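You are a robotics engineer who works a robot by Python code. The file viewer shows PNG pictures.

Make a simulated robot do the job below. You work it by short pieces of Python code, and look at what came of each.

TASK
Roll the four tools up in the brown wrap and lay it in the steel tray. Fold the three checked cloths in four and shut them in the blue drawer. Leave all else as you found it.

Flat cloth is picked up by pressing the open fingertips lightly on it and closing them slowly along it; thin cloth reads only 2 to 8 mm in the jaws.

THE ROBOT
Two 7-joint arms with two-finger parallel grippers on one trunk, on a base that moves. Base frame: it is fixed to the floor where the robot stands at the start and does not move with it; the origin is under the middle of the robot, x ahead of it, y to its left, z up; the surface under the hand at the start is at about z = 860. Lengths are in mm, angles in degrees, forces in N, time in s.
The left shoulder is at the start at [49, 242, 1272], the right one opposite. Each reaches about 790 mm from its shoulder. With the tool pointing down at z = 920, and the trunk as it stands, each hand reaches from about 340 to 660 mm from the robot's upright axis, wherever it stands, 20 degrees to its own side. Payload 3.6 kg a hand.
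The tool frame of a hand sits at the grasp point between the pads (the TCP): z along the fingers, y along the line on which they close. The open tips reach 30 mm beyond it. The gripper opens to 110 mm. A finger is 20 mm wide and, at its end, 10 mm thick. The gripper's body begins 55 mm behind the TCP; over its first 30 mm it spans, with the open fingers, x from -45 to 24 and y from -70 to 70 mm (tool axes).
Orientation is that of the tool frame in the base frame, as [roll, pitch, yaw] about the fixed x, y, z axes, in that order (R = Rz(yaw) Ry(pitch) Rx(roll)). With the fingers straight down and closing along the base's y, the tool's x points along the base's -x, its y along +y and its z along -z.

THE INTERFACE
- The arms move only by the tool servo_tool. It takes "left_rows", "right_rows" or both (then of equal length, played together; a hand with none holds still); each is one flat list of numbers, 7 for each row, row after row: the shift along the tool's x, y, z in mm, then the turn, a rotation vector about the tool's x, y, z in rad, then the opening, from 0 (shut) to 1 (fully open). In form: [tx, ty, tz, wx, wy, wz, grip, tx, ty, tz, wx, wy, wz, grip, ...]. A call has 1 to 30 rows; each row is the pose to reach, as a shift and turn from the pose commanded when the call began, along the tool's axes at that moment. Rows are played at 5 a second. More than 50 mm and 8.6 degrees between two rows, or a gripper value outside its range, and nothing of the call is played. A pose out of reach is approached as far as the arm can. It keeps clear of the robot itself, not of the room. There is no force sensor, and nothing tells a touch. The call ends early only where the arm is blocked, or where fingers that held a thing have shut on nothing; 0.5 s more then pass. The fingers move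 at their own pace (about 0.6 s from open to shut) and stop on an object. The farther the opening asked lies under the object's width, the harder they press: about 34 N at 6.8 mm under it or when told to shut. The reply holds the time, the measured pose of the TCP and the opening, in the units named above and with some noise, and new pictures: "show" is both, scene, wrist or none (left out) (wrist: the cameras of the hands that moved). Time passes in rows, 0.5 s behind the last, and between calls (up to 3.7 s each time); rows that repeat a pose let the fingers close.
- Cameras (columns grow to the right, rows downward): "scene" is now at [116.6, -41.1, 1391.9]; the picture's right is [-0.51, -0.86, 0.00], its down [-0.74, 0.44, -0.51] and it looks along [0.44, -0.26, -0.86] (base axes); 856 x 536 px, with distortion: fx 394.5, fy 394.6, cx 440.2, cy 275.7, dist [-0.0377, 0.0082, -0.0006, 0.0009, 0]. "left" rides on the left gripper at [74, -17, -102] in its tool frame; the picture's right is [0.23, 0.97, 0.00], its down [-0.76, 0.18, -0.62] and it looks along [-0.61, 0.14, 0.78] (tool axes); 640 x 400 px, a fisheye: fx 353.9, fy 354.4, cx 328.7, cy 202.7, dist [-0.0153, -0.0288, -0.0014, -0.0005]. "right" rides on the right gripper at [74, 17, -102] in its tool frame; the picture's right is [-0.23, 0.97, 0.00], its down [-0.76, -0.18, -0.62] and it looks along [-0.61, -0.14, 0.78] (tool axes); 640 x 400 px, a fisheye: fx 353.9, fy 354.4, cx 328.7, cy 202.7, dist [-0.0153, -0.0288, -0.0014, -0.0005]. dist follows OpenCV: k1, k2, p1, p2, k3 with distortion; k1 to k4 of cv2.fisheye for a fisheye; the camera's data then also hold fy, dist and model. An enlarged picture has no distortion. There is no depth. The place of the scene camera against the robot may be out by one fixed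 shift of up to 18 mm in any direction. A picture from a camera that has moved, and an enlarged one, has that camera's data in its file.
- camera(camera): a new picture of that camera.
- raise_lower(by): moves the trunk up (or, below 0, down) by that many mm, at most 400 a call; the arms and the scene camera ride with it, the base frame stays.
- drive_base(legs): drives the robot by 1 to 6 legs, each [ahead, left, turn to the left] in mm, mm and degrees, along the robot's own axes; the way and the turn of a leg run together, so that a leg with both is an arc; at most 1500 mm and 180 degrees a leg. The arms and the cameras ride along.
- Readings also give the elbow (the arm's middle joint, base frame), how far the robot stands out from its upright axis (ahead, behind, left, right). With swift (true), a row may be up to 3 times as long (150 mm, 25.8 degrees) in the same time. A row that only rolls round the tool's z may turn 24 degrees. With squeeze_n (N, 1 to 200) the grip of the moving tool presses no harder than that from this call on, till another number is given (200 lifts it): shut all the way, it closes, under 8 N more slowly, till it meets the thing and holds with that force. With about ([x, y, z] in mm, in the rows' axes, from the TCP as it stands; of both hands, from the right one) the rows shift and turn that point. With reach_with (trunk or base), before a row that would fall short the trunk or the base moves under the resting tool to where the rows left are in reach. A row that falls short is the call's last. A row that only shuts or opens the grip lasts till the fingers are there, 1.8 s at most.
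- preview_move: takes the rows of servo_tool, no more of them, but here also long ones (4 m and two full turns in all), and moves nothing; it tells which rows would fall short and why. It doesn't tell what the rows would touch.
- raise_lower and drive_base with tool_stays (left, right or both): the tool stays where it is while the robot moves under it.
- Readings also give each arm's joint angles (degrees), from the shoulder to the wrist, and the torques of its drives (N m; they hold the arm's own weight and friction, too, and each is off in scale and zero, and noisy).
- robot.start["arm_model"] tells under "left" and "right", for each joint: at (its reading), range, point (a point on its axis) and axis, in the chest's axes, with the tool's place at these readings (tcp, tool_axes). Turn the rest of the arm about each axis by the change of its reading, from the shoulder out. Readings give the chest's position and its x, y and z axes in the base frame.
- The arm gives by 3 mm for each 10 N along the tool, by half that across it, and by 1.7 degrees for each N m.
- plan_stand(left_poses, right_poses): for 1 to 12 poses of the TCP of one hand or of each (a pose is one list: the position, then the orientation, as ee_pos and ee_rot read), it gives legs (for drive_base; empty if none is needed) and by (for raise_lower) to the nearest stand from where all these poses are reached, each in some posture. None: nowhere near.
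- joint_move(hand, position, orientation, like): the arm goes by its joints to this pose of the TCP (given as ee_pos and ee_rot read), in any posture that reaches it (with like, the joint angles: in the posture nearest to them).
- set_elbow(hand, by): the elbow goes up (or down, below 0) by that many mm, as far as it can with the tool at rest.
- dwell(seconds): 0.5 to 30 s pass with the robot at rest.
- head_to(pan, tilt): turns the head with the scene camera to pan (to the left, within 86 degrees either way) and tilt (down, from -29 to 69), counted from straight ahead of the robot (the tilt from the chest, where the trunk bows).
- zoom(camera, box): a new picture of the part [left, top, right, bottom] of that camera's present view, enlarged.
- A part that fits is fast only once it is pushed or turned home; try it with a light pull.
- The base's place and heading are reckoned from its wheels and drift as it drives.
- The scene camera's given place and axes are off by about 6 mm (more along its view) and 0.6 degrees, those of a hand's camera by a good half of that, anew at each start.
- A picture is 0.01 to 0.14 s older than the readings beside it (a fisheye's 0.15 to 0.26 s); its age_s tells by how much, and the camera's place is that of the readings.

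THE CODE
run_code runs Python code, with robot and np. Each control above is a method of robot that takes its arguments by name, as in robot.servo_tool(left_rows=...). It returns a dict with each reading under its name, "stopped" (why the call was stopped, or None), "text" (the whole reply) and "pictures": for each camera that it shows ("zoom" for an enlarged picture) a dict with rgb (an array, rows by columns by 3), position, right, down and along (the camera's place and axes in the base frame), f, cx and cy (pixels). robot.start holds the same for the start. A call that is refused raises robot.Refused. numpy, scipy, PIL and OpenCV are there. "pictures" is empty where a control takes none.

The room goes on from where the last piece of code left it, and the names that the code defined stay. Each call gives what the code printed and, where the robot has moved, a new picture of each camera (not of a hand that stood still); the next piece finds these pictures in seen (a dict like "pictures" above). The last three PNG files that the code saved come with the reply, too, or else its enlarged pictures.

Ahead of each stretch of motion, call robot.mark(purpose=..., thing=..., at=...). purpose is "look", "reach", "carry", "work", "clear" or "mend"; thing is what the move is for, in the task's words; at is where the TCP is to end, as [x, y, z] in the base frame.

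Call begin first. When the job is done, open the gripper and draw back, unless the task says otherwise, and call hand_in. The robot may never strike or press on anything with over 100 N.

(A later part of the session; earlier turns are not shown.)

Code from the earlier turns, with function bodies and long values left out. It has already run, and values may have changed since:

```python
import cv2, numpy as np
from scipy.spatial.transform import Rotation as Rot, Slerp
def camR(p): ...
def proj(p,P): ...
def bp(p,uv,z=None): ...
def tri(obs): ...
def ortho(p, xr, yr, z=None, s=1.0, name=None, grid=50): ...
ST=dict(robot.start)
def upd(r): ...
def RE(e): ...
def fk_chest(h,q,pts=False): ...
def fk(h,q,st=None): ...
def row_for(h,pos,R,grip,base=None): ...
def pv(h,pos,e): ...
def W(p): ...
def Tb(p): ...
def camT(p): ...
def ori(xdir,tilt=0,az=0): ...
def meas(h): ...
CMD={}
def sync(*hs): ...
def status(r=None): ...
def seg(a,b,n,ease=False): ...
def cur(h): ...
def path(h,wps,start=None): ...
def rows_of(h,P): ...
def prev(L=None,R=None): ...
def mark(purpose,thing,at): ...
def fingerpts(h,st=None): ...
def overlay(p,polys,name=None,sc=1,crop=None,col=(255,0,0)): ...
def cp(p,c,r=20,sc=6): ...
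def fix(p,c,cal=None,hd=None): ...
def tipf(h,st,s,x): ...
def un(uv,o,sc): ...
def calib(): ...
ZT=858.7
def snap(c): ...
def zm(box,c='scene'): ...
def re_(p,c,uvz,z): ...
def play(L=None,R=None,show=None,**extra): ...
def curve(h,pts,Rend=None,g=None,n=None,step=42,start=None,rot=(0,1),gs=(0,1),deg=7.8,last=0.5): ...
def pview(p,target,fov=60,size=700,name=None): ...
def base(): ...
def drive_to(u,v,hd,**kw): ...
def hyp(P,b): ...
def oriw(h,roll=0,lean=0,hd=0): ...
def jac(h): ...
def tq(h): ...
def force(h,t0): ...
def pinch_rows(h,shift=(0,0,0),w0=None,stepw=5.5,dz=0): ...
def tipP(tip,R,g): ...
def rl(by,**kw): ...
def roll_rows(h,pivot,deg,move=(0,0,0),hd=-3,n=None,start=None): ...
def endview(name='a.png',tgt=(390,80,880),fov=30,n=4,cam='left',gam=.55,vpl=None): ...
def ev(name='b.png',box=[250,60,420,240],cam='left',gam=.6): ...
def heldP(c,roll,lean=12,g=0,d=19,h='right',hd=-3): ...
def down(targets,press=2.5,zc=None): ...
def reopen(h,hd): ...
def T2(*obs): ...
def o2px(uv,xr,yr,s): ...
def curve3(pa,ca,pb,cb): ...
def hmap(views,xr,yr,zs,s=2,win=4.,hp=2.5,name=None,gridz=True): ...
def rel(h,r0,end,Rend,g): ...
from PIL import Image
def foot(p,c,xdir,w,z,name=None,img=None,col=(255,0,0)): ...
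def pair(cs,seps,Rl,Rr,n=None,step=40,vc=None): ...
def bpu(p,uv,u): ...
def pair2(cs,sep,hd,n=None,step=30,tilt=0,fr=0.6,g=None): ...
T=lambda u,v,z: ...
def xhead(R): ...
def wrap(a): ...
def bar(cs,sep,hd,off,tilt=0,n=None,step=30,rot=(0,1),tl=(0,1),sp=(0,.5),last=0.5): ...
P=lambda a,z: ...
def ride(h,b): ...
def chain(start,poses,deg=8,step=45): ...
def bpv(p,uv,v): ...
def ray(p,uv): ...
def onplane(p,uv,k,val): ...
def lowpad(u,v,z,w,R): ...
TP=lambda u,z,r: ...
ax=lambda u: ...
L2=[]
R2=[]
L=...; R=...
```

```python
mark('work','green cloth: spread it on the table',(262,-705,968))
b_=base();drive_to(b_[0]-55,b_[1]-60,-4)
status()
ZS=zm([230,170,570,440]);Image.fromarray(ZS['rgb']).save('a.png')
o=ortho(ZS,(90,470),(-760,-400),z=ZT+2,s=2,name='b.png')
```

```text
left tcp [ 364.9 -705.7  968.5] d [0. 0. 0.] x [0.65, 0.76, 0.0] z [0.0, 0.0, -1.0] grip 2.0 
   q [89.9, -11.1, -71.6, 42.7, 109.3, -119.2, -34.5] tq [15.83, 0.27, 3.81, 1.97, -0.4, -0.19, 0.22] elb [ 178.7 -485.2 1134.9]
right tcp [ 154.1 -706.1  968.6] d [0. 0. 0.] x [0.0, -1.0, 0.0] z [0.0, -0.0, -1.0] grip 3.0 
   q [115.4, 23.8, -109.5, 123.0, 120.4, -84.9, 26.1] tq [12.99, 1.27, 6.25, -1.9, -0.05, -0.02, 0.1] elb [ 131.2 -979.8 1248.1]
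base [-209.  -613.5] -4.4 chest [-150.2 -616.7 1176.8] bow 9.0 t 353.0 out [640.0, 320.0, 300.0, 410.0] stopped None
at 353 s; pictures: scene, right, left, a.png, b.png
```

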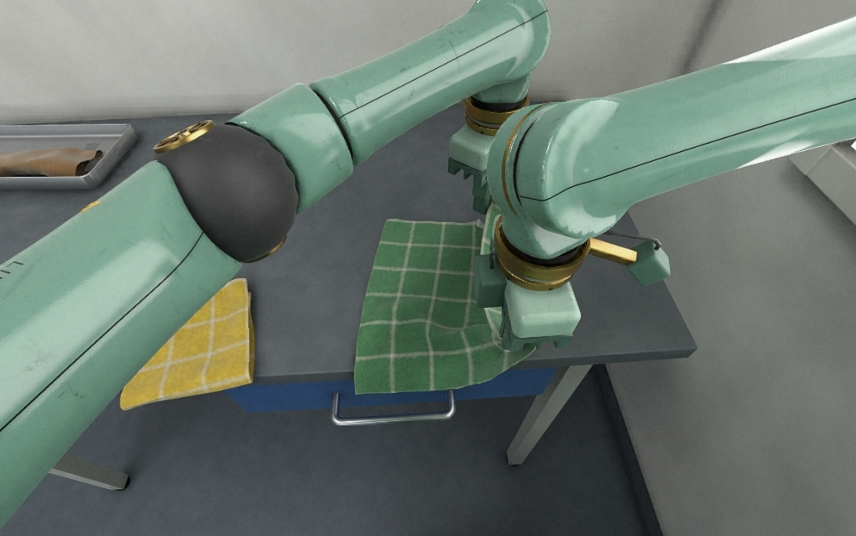

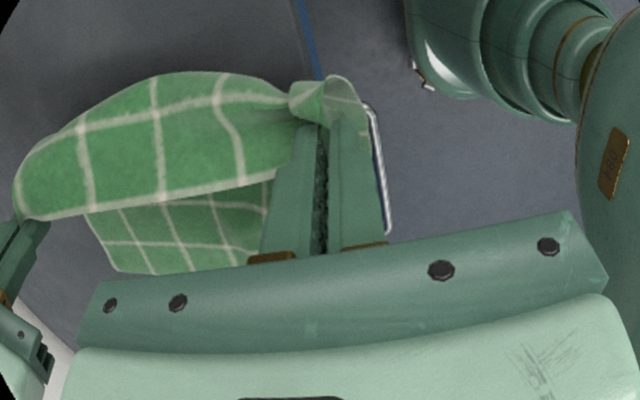

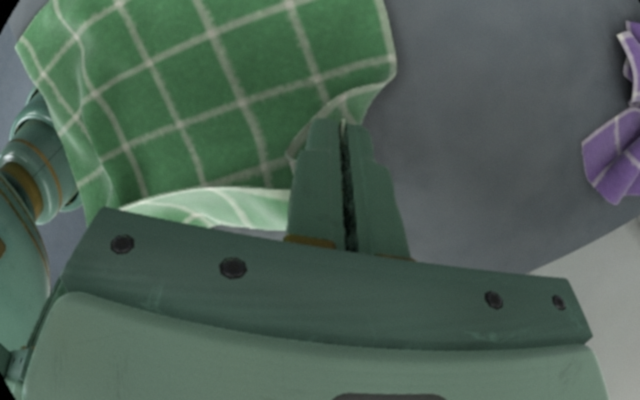

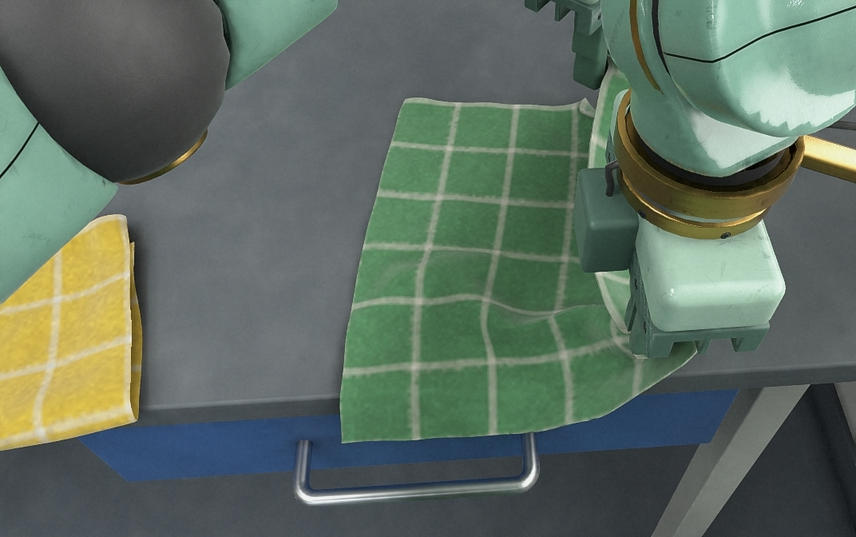

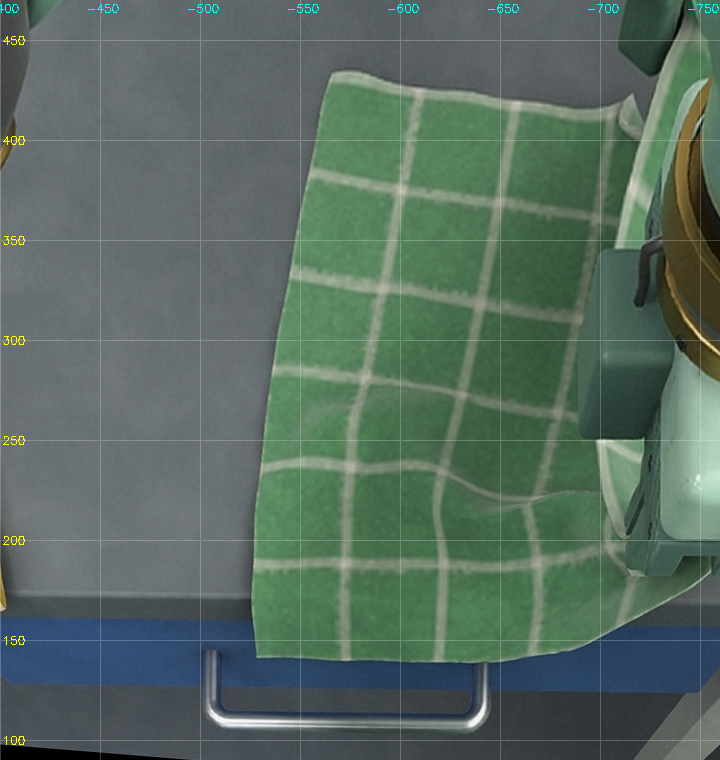

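```python
hd=-96.5;e1=np.array([np.cos(np.radians(hd)),np.sin(np.radians(hd)),0]);e2=np.array([-e1[1],e1[0],0]);c_b=np.array([289,-540,0])
P=lambda a,z:c_b+e1*a+[0,0,ZT+32+z]
L,R=bar([P(140,96),P(95,86),P(50,60),P(22,36),P(13,27)],210,hd,(140,0),step=28,rot=(0,.6))
if prev(L,R):
    mark('work','green cloth: first fold',P(6,20))
    play(L,R)
    status()
    ZL=zm([0,0,460,260],'left');Image.fromarray(ZL['rgb']).save('b.png')
    ZR=zm([0,0,440,260],'right');Image.fromarray(ZR['rgb']).save('c.png')
```

```text
preview(8 rows): every row is in reach
left tcp [ 392.8 -564.2  917.3] d [ 1.   0.6 -0.4] x [0.73, 0.69, -0.01] z [-0.01, -0.0, -1.0] grip 2.0 
   q [80.8, 11.8, -68.4, 62.5, 106.6, -119.3, -46.0] tq [16.2, 1.03, 5.04, 2.37, -0.3, -0.25, 0.22] elb [ 187.7 -360.5 1087.1]
right tcp [ 183.9 -540.3  917.2] d [ 0.7  0.8 -0.5] x [-0.11, -0.99, 0.0] z [-0.0, -0.0, -1.0] grip 3.0 
   q [106.8, -7.7, -109.7, 90.5, 121.7, -82.4, 31.3] tq [13.51, 1.98, 6.87, -2.15, 0.01, 0.06, 0.09] elb [ 160.8 -811.  1205. ]
base [-208.7 -613.1] -4.3 chest [-149.1 -615.6 1176.7] bow 9.0 t 355.5 out [650.0, 320.0, 350.0, 300.0] stopped None
at 356 s; pictures: scene, right, left, b.png, c.png
```

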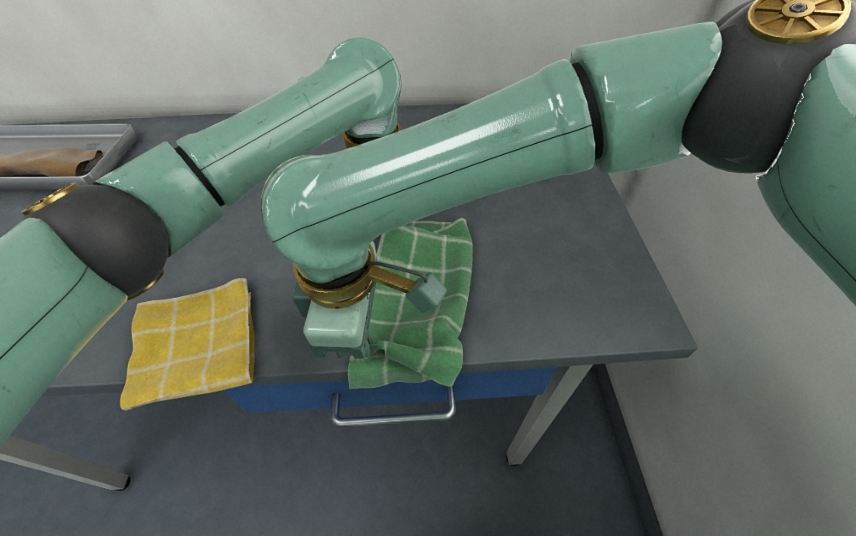

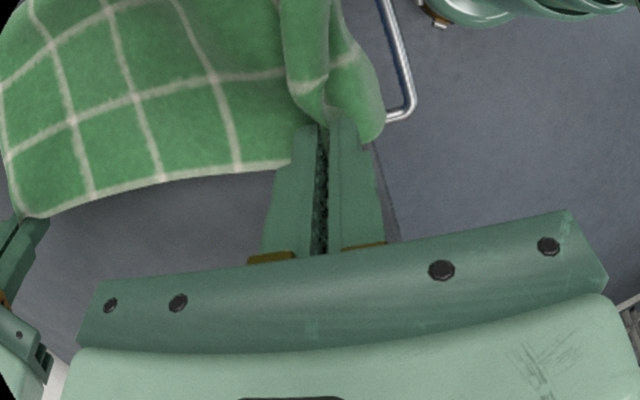

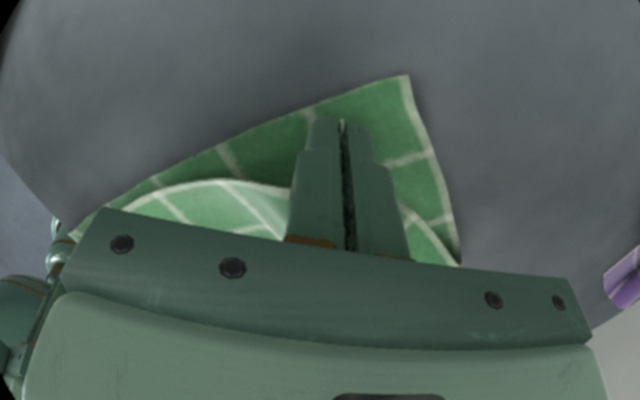

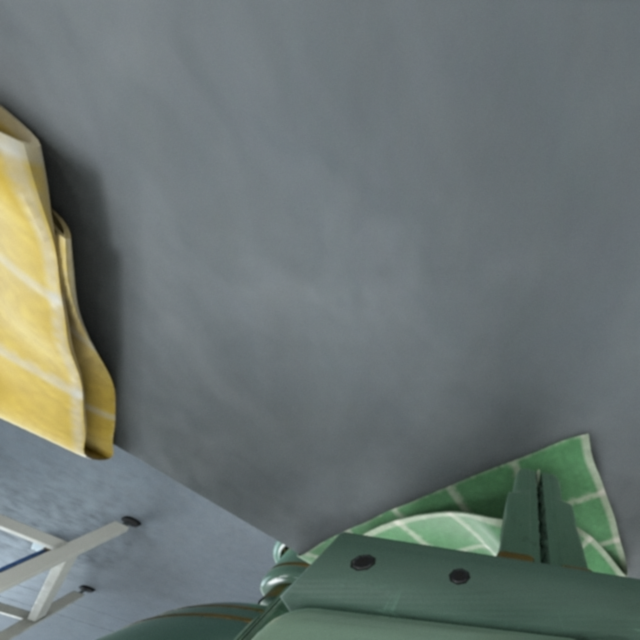

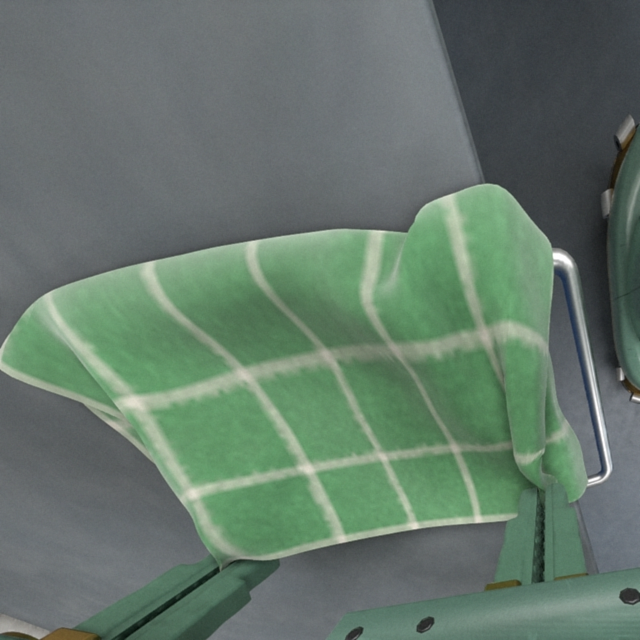

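```python
PL=snap('left');PR=snap('right');PS=snap('scene')
b=zm([60,50,440,270],'left');Image.fromarray(b['rgb']).save('b.png')
a=zm([320,300,500,420]);Image.fromarray(a['rgb']).save('a.png')
print('lower',[bp(PL,q,862).round(0) for q in [(408,74),(308,107),(221,144),(153,176)]])
print('hem2',T2((PL,(224,179)),(PR,(91,198))),'hem3',T2((PL,(158,191)),(PR,(164,181))))
print('hem4',[bp(PR,(238,171),zz).round(0) for zz in(870,880)],'near corner',bp(PS,(349,388),855).round(0))
```

```text
lower [array([ 434., -561.,  862.]), array([ 385., -550.,  862.]), array([ 335., -540.,  862.]), array([ 285., -530.,  862.])]
hem2 ([332.3, -553.1, 877.7], np.float64(1.1)) hem3 ([283.4, -539.3, 866.2], np.float64(0.8))
hem4 [array([ 236., -532.,  870.]), array([ 231., -538.,  880.])] near corner [ 152. -519.  855.]
at 356 s; pictures: b.png, a.png
```

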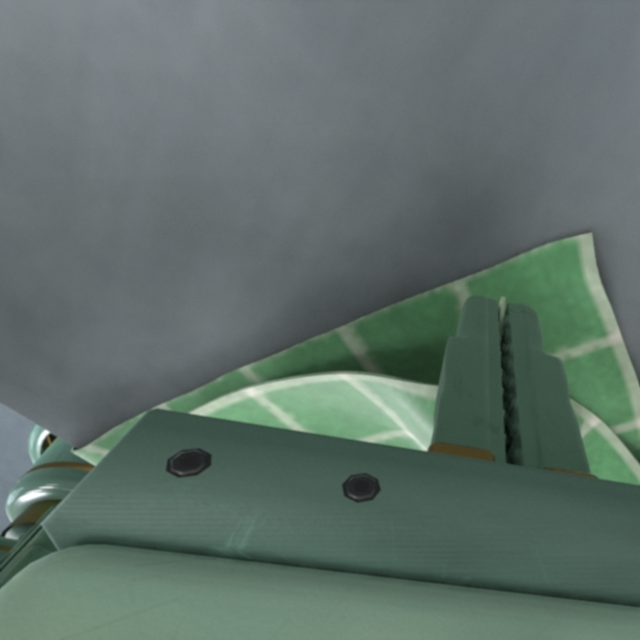

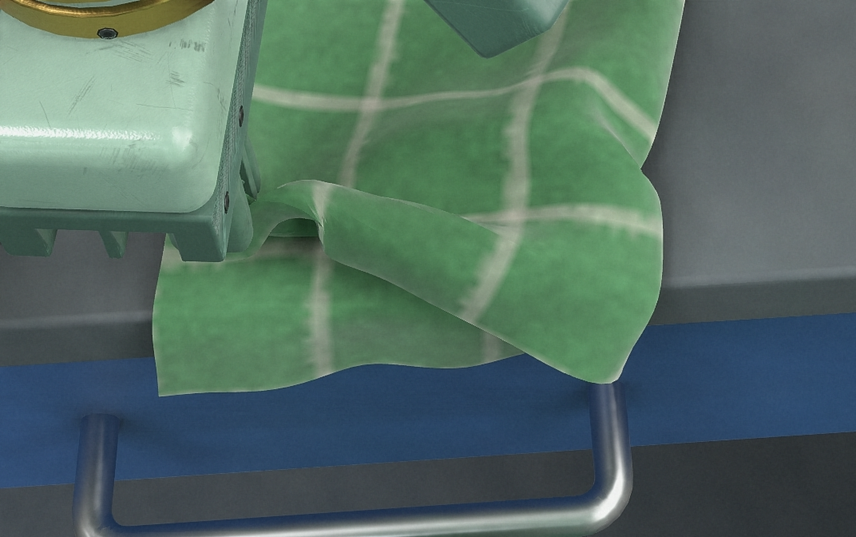

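```python
mark('work','green cloth: first fold',(290,-541,917))
pl=CMD['left'][0]+[3,13,-3];pr=CMD['right'][0]+[2,10,2]
play(path('left',[(pl,None,0,-2)]),path('right',[(pr,None,0,-2)]))
mark('clear','green cloth',(300,-520,1000))
yl=CMD['left'][1].apply([0,1,0])
L=path('left',[(pl+yl*4,None,14,-1),(pl+yl*11,None,28,-1),(pl+yl*12+[0,0,8],None,30,-1),(pl+yl*12+[0,0,45],None,40,-1)])
R=path('right',[(pr-e2*5,None,14,-1),(pr-e2*18,None,40,-1),(pr-e2*22+[0,0,8],None,46,-1),(pr-e2*24+[0,0,45],None,46,-1)])
R+=curve('right',[(170,-580,1005),(215,-720,1010)],ori(270),g=50,start=R[-1])
L+=curve('left',[(390,-520,1000),(330,-420,1005)],ori(85),g=50,start=L[-1],n=len(R)-4)
if prev(L,R):
    play(L,R);status()
    ZS=zm([310,190,550,420]);Image.fromarray(ZS['rgb']).save('a.png')
```

```text
preview(10 rows): every row is in reach
left tcp [ 331.  -419.6 1005.4] d [1.  0.4 0.4] x [0.08, 1.0, -0.0] z [0.0, -0.0, -1.0] grip 50.0 
   q [91.7, 43.4, -75.8, 95.9, 128.6, -123.4, 3.8] tq [13.84, 1.75, 6.42, 0.24, -0.26, -0.22, 0.21] elb [ 146.1 -200.3 1149.8]
right tcp [ 215.6 -719.9 1009.6] d [ 0.6  0.1 -0.4] x [-0.0, -1.0, -0.01] z [-0.0, 0.01, -1.0] grip 49.0 
   q [115.9, 26.2, -104.5, 110.9, 130.0, -93.4, 15.4] tq [15.01, 0.33, 6.67, -2.93, 0.14, -0.16, 0.07] elb [ 125.2 -990.6 1251.9]
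base [-208.7 -613.1] -4.3 chest [-149.2 -615.7 1176.7] bow 9.0 t 359.0 out [580.0, 320.0, 510.0, 420.0] stopped None
at 359 s; pictures: scene, right, left, a.png
```

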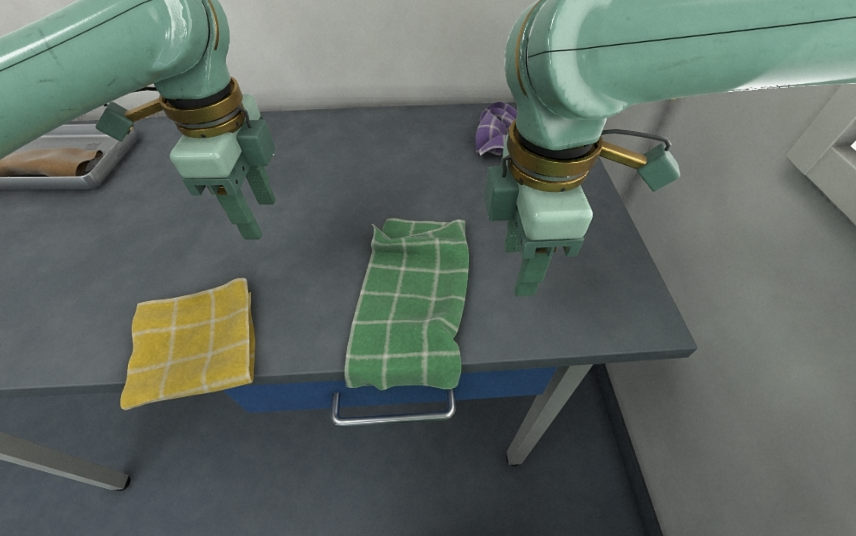

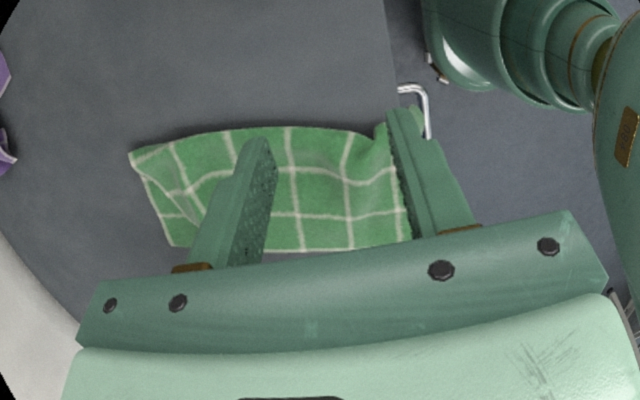

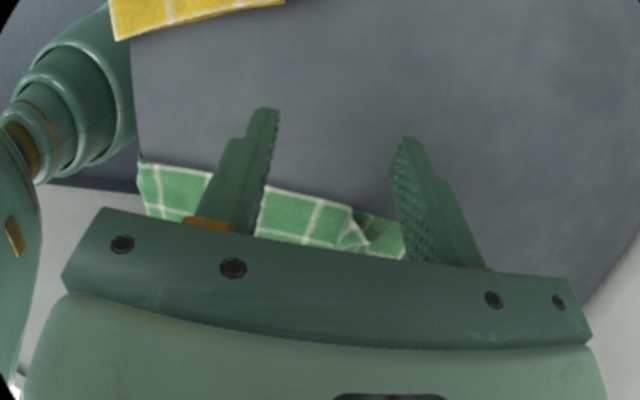

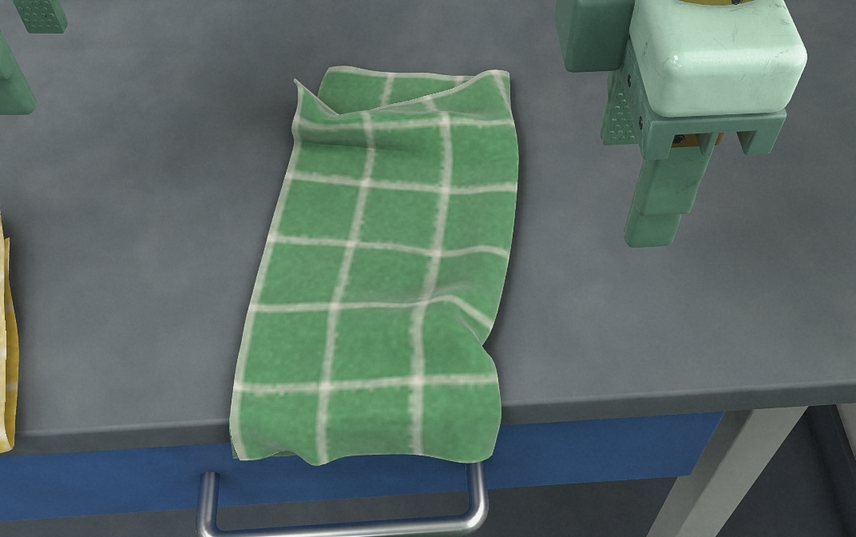

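```python
a=zm([355,200,485,290]);Image.fromarray(a['rgb']).save('a.png')
b=zm([110,120,260,270],'right');Image.fromarray(b['rgb']).save('b.png')
c=zm([300,170,430,270],'left');Image.fromarray(c['rgb']).save('c.png')
```

```text
at 359 s; pictures: a.png, b.png, c.png
```

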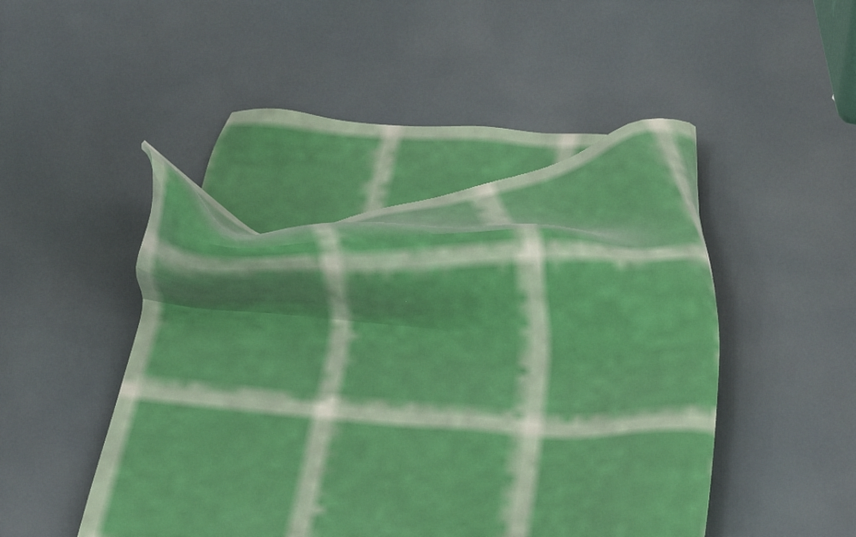

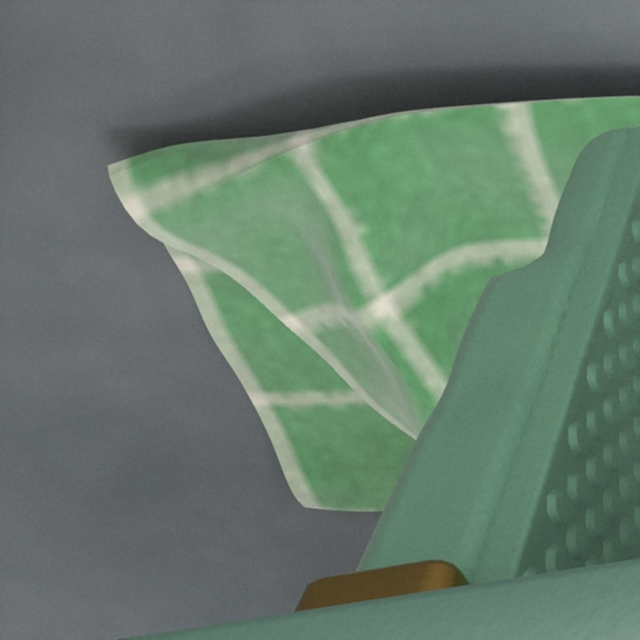

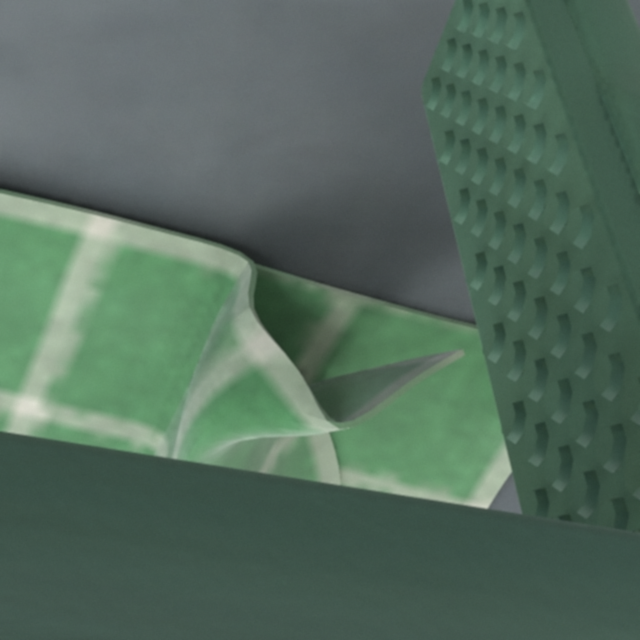

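```python
print('corner',T2((a,(143,143)),(c,(463,352))),'apex',T2((a,(158,180)),(c,(335,428))),'l1',T2((a,(150,250)),(c,(255,350))),'knee',T2((a,(143,298)),(c,(248,262))))
print('side r1',T2((a,(487,187)),(b,(291,324))),'lower corner',T2((a,(232,114)),(b,(302,506))),'lower l1',bp(c,(345,295),862).round(0))
print('side kink',[bp(a,(258,233),zz).round(0) for zz in(865,875,885)],[bp(c,(315,385),zz).round(0) for zz in(865,875,885)])
```

```text
corner ([405.2, -545.0, 880.5], np.float64(0.7)) apex ([380.1, -551.9, 894.5], np.float64(2.7)) l1 ([366.5, -548.2, 881.9], np.float64(1.3)) knee ([365.9, -543.6, 863.6], np.float64(0.3))
side r1 ([399.8, -634.5, 857.1], np.float64(3.1)) lower corner ([437.6, -565.5, 853.1], np.float64(2.9)) lower l1 [ 387. -551.  862.]
side kink [array([ 385., -573.,  865.]), array([ 375., -574.,  875.]), array([ 366., -575.,  885.])] [array([ 385., -572.,  865.]), array([ 382., -563.,  875.]), array([ 379., -554.,  885.])]
at 359 s; pictures: none, as the robot has not moved
```

```python
mark('work','green cloth: pull the far corner out',(398,-550,901))
L=curve('left',[(390,-535,965),(398,-550,935),(398,-550,901)],ori(37),g=27,step=30,rot=(0,.7),gs=(0,.6))
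L+=[(L[-1][0],L[-1][1],0)]*3
if prev(L): play(L)
print(ST['left_grip_width'])
c=zm([220,40,460,220],'left');Image.fromarray(c['rgb']).save('a.png')
if ST['left_grip_width']>0.3:
    L=path('left',[((427,-564,902),ori(8),0,-5)])
    if prev(L): play(L)
    a=zm([345,190,495,290]);Image.fromarray(a['rgb']).save('b.png')
    c=zm([160,20,520,260],'left');Image.fromarray(c['rgb']).save('c.png');status()
```

```text
preview(12 rows): every row is in reach
2.0
preview(5 rows): every row is in reach
left tcp [ 428.3 -563.9  901.2] d [ 1.3  0.1 -0.8] x [0.99, 0.14, 0.0] z [-0.0, 0.0, -1.0] grip 2.0 
   q [80.9, 4.1, -63.4, 44.4, 97.3, -114.5, -95.2] tq [16.68, 1.02, 3.8, 3.09, -0.36, -0.09, 0.16] elb [ 187.8 -400.6 1089.1]
right tcp [ 215.5 -719.4 1009.9] d [ 0.5  0.6 -0.1] x [-0.0, -1.0, -0.0] z [-0.0, 0.0, -1.0] grip 49.0 
   q [116.0, 26.0, -104.6, 110.9, 130.1, -93.5, 15.6] tq [14.06, 1.1, 7.12, -2.78, 0.06, -0.04, 0.02] elb [ 125.4 -989.7 1253.2]
base [-208.7 -613.1] -4.3 chest [-149.1 -615.7 1176.7] bow 9.0 t 363.5 out [720.0, 320.0, 320.0, 420.0] stopped None
at 364 s; pictures: scene, left, a.png, b.png, c.png
```

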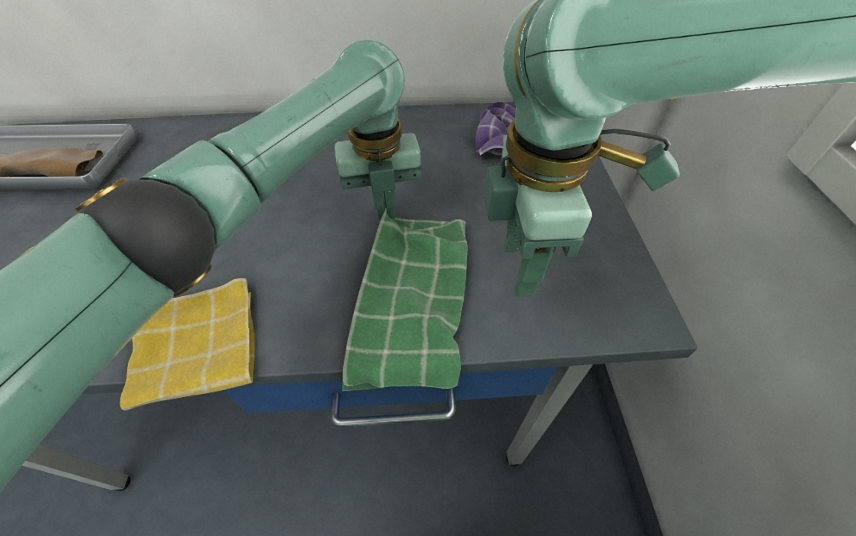

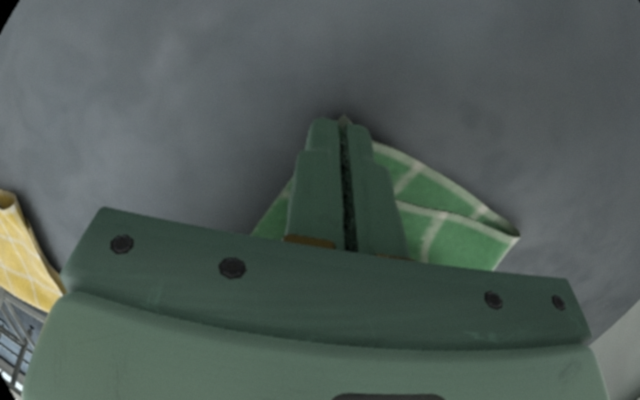

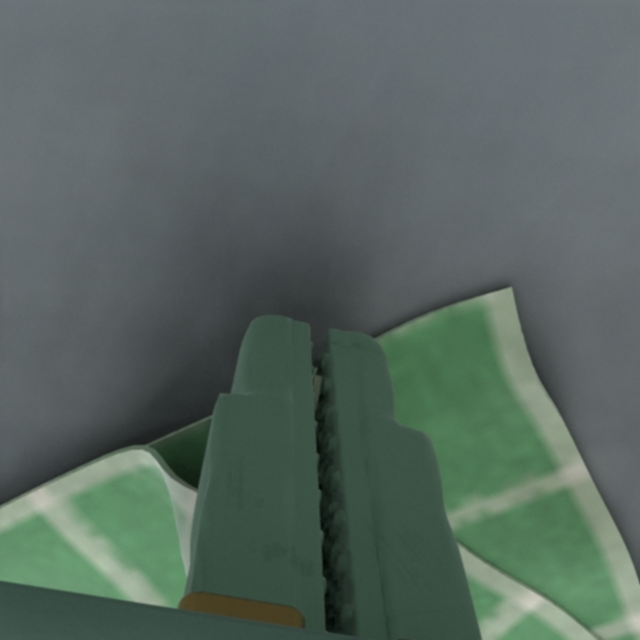

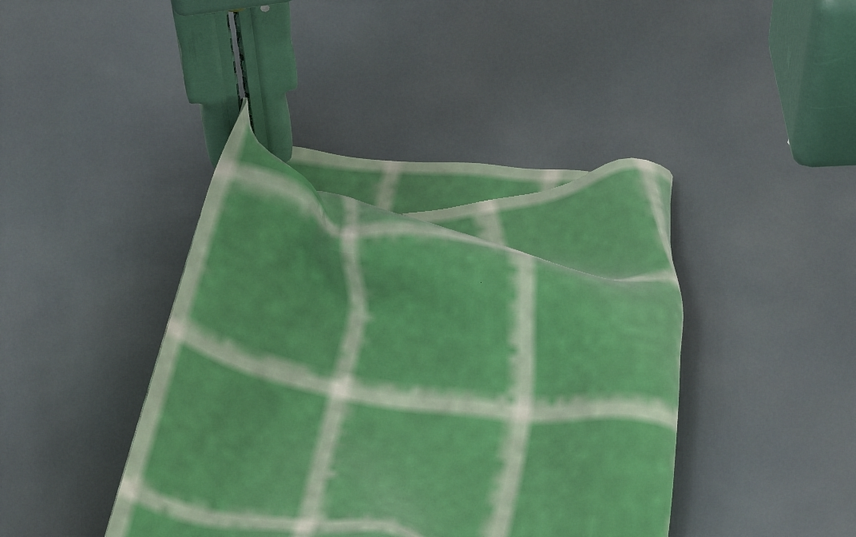

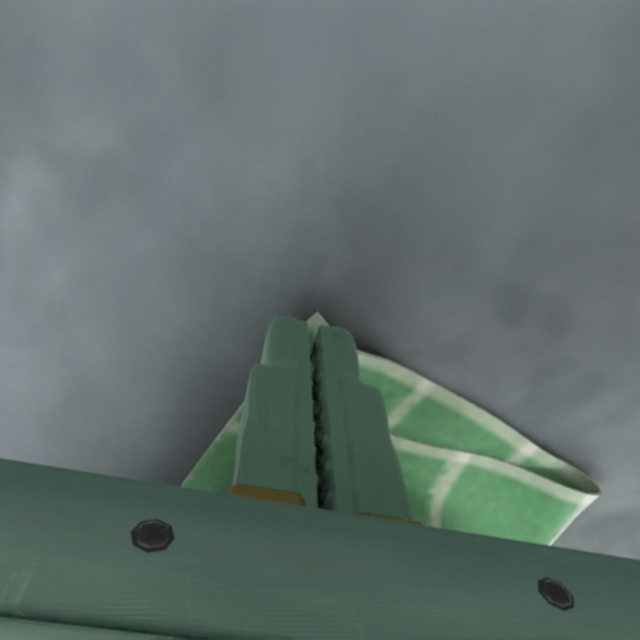

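```python
mark('work','green cloth: pull the far corner out',(428,-557,915))
L=path('left',[((428,-558,922),None,0,-2),((430,-555,908),None,0,-2)])
play(L)
mark('clear','green cloth',(330,-400,1005))
L=path('left',[((430,-555,908),None,14,-1),((431,-555,910),None,26,-1),((433,-553,935),None,34,-1)])
L+=curve('left',[(425,-530,990),(330,-400,1005)],ori(70),g=40,start=L[-1])
R=curve('right',[(265,-800,1000)],oriw('right',-22,0,-5),g=56,n=len(L))
if prev(L,R):
    play(L,R);status()
    a=zm([345,190,495,290]);Image.fromarray(a['rgb']).save('a.png')
    ZS=zm([310,190,550,420]);Image.fromarray(ZS['rgb']).save('b.png')
```

```text
preview(11 rows): every row is in reach
left tcp [ 330.8 -400.  1004.2] d [ 0.8 -0.  -0.8] x [0.34, 0.94, 0.0] z [0.0, -0.0, -1.0] grip 40.0 
   q [89.3, 45.7, -72.6, 96.4, 128.8, -126.1, -12.1] tq [13.81, 2.34, 6.54, 0.11, -0.22, -0.26, 0.17] elb [ 137.3 -189.9 1142. ]
right tcp [ 265.3 -799.7  999.8] d [ 0.3  0.3 -0.2] x [-0.09, -1.0, -0.0] z [0.37, -0.03, -0.93] grip 55.0 
   q [114.1, 40.5, -106.9, 120.8, 100.4, -89.1, 20.4] tq [14.06, -0.64, 7.24, -2.06, -0.28, -0.21, 0.01] elb [   87.5 -1057.4  1231.9]
base [-208.7 -613.2] -4.3 chest [-148.9 -615.9 1176.7] bow 9.1 t 367.7 out [580.0, 320.0, 520.0, 490.0] stopped None
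at 368 s; pictures: scene, right, left, a.png, b.png
```

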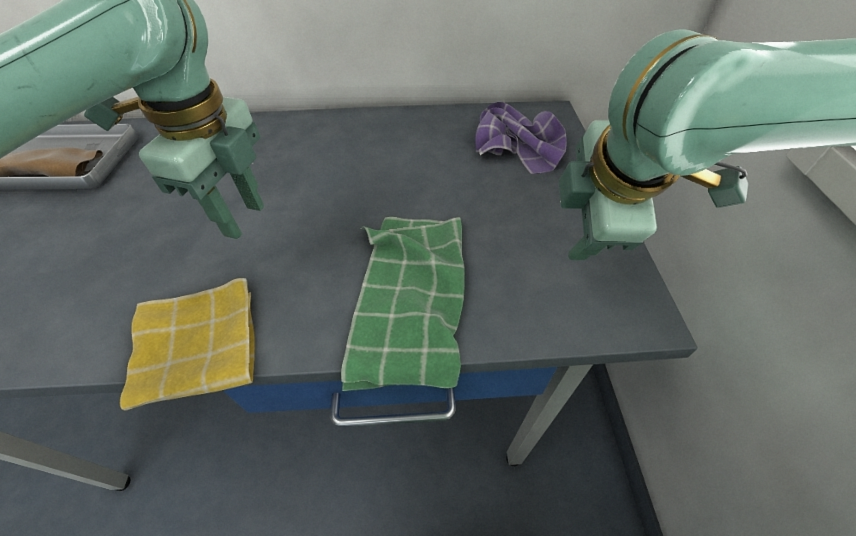

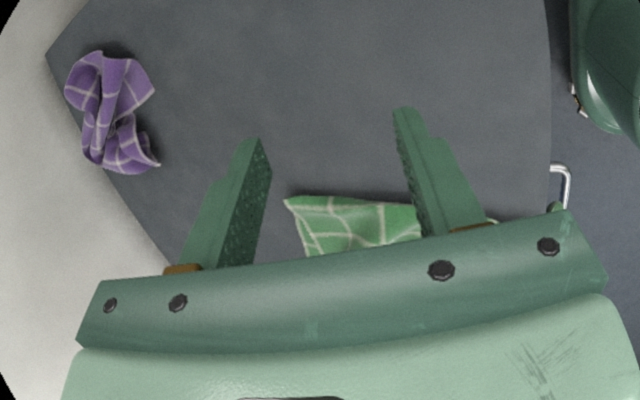

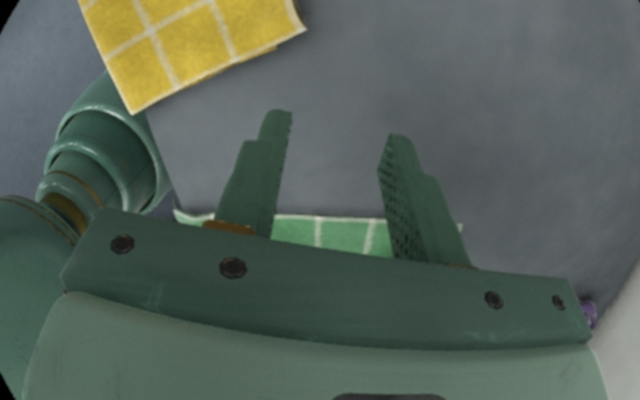

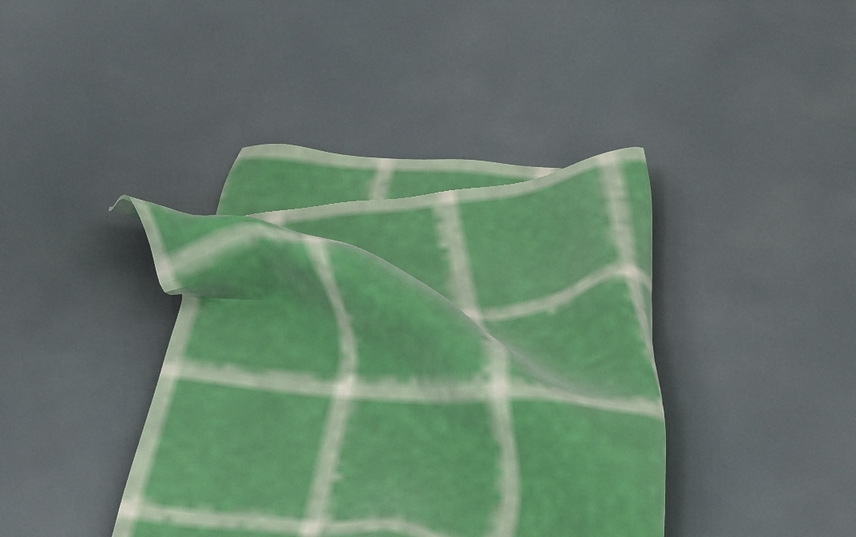

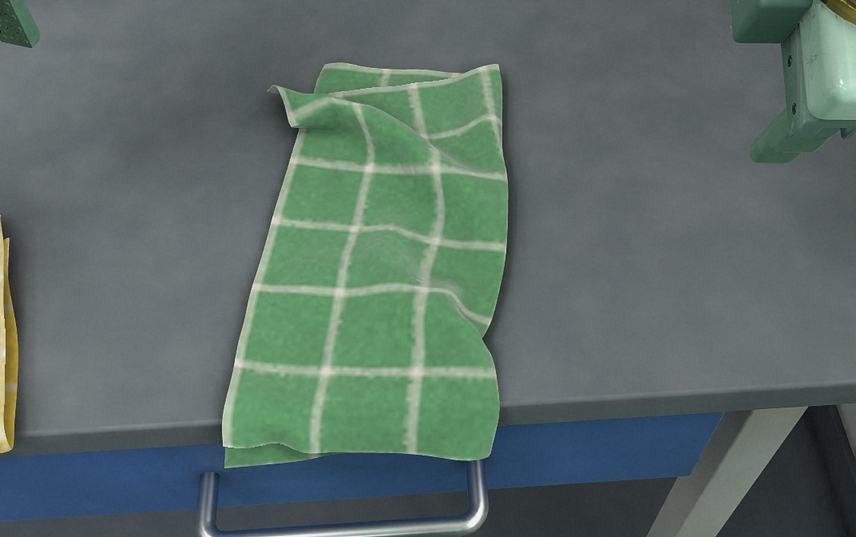

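```python
mark('mend','green cloth: far corner',(402,-530,945))
L=curve('left',[(385,-490,975),(400,-520,948)],ori(40),g=40,step=34)
if prev(L): play(L)
c=zm([220,20,500,230],'left');Image.fromarray(c['rgb']).save('c.png')
a=zm([335,195,445,270]);Image.fromarray(a['rgb']).save('a.png')
```

```text
preview(6 rows): every row is in reach
at 369 s; pictures: scene, left, c.png, a.png
```

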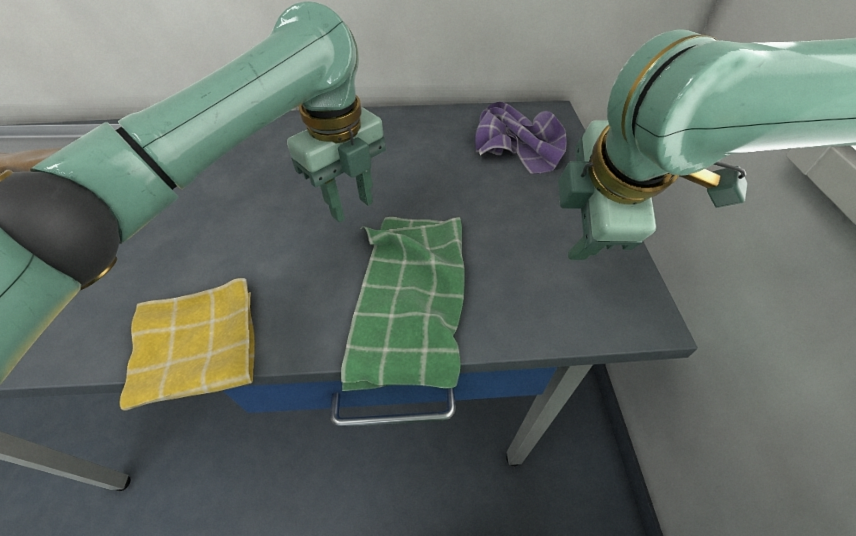

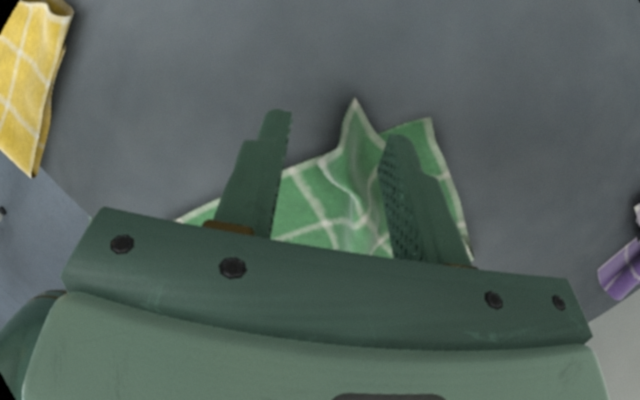

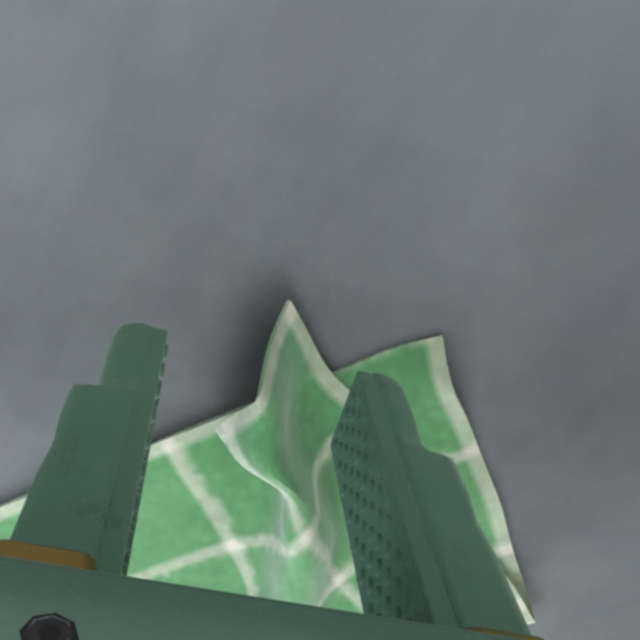

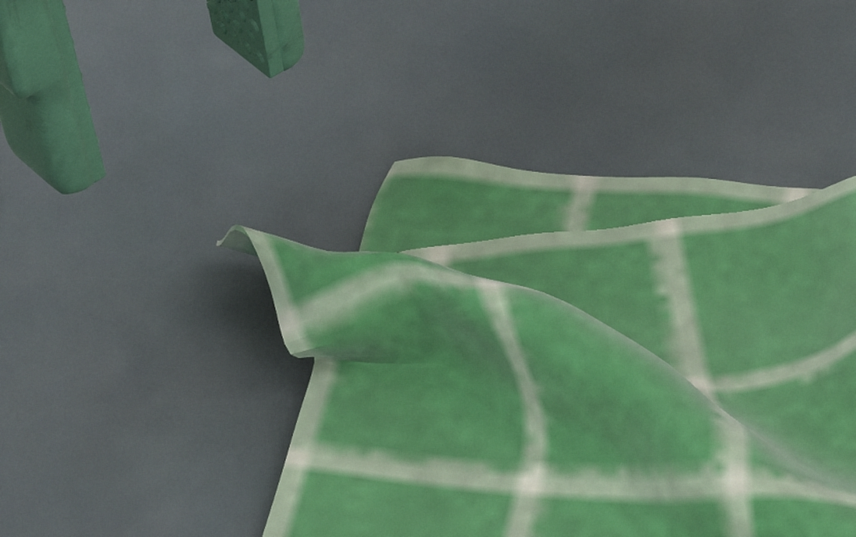

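```python
print('corner',T2((a,(217,243)),(c,(289,299))),'apex',T2((a,(250,232)),(c,(265,375))),'l1',T2((a,(290,335)),(c,(222,430))),'cross',T2((a,(492,283)),(c,(320,535))))
print('side',[bp(c,(335,372),zz).round(0) for zz in (862,868)],'lower corner',bp(c,(441,336),863).round(0),'l2',bp(c,(172,441),864).round(0))
print('crest',T2((a,(410,268)),(c,(297,500))))
```

```text
corner ([410.4, -523.8, 865.1], np.float64(0.2)) apex ([396.0, -533.0, 881.3], np.float64(1.4)) l1 ([372.3, -542.1, 874.6], np.float64(0.3)) cross ([376.3, -586.9, 884.2], np.float64(1.4))
side [array([ 408., -552.,  862.]), array([ 409., -549.,  868.])] lower corner [ 439. -561.  863.] l2 [ 352. -540.  864.]
crest ([379.5, -569.5, 886.2], np.float64(0.8))
at 369 s; pictures: none, as the robot has not moved
```

```python
L=path('left',[((400,-536,922),ori(58),32,-3),((400,-536,897),None,32,-3)])
L+=[(L[-1][0],L[-1][1],0)]*3
if prev(L): play(L)
print(ST['left_grip_width'])
if ST['left_grip_width']>0.3:
    mark('mend','green cloth: lay the far corner again',(425,-571,905))
    L=curve('left',[(405,-560,945),(412,-600,975),(424,-600,945),(426,-573,908)],ori(33),step=20,rot=(0,.6))
    if prev(L): play(L)
    a=zm([345,180,495,290]);Image.fromarray(a['rgb']).save('b.png')
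    c=zm([160,20,520,260],'left');Image.fromarray(c['rgb']).save('c.png');status()
```

```text
preview(9 rows): every row is in reach
2.0
preview(10 rows): every row is in reach
left tcp [ 426.7 -572.1  906.9] d [ 0.7  0.9 -1.1] x [0.84, 0.55, -0.0] z [-0.0, 0.0, -1.0] grip 2.0 
   q [82.5, 3.4, -66.0, 43.7, 99.7, -113.9, -69.2] tq [17.03, 0.8, 4.24, 2.37, -0.32, -0.13, 0.11] elb [ 189.4 -406.5 1096. ]
right tcp [ 265.8 -799.3  999.6] d [ 0.8  0.7 -0.4] x [-0.09, -1.0, -0.0] z [0.37, -0.03, -0.93] grip 55.0 
   q [114.0, 40.4, -106.9, 120.7, 100.3, -89.1, 20.3] tq [13.69, -0.15, 7.19, -2.16, -0.32, -0.19, 0.04] elb [   87.7 -1056.3  1231.9]
base [-208.7 -613.2] -4.3 chest [-149.1 -615.7 1176.7] bow 9.0 t 374.7 out [700.0, 320.0, 310.0, 490.0] stopped None
at 375 s; pictures: scene, left, b.png, c.png
```

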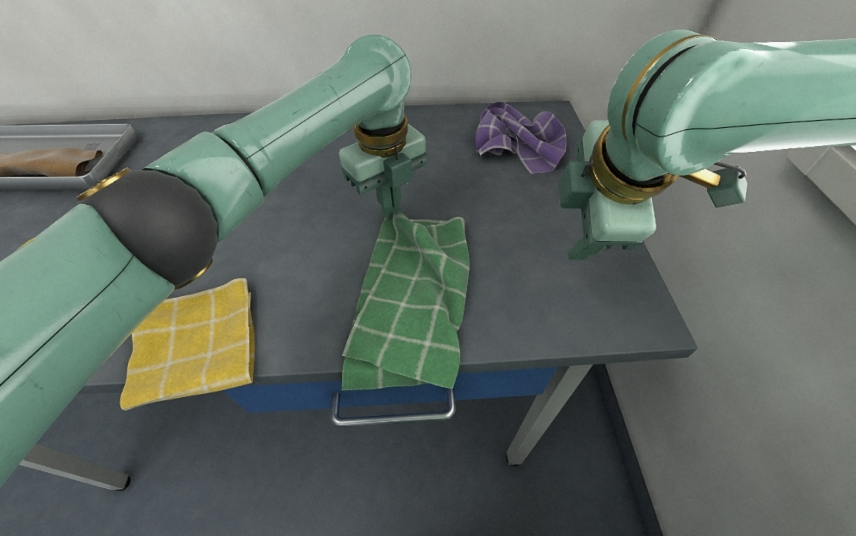

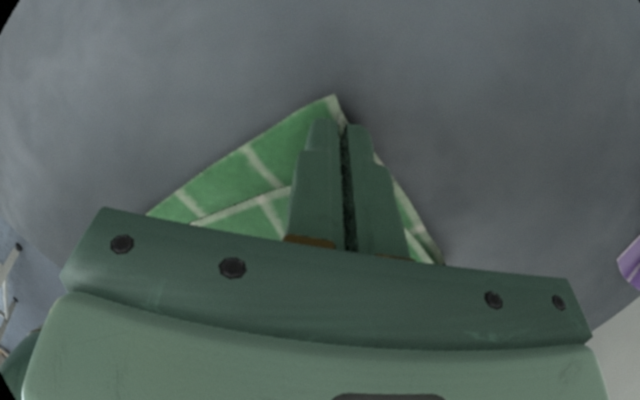

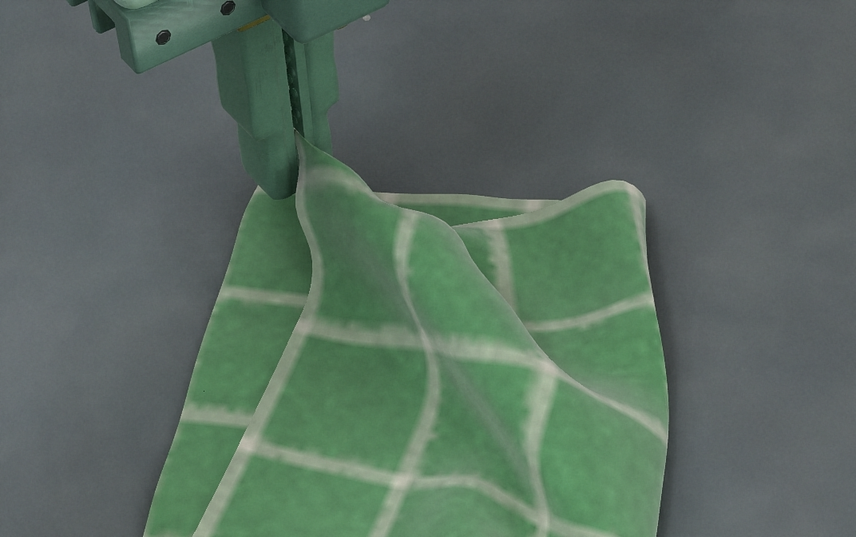

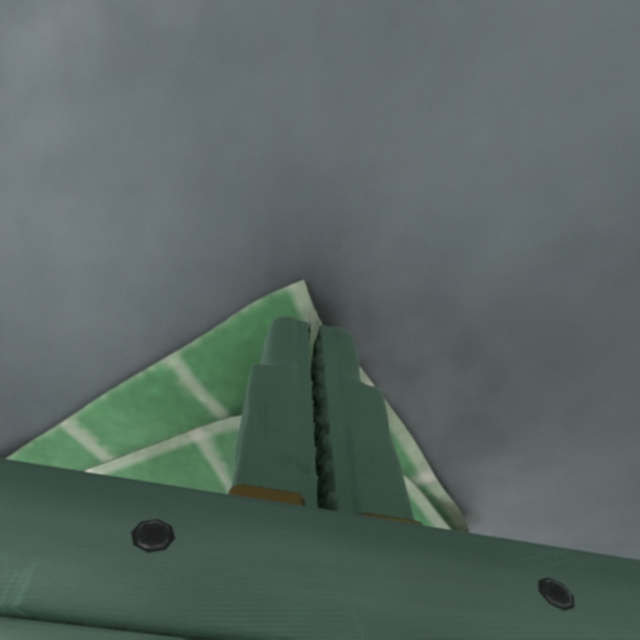

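```python
ZS=zm([310,190,550,420]);o=ortho(ZS,(120,470),(-730,-470),z=ZT+4,s=2.4,name='a.png')
```

```text
at 375 s; pictures: a.png
```

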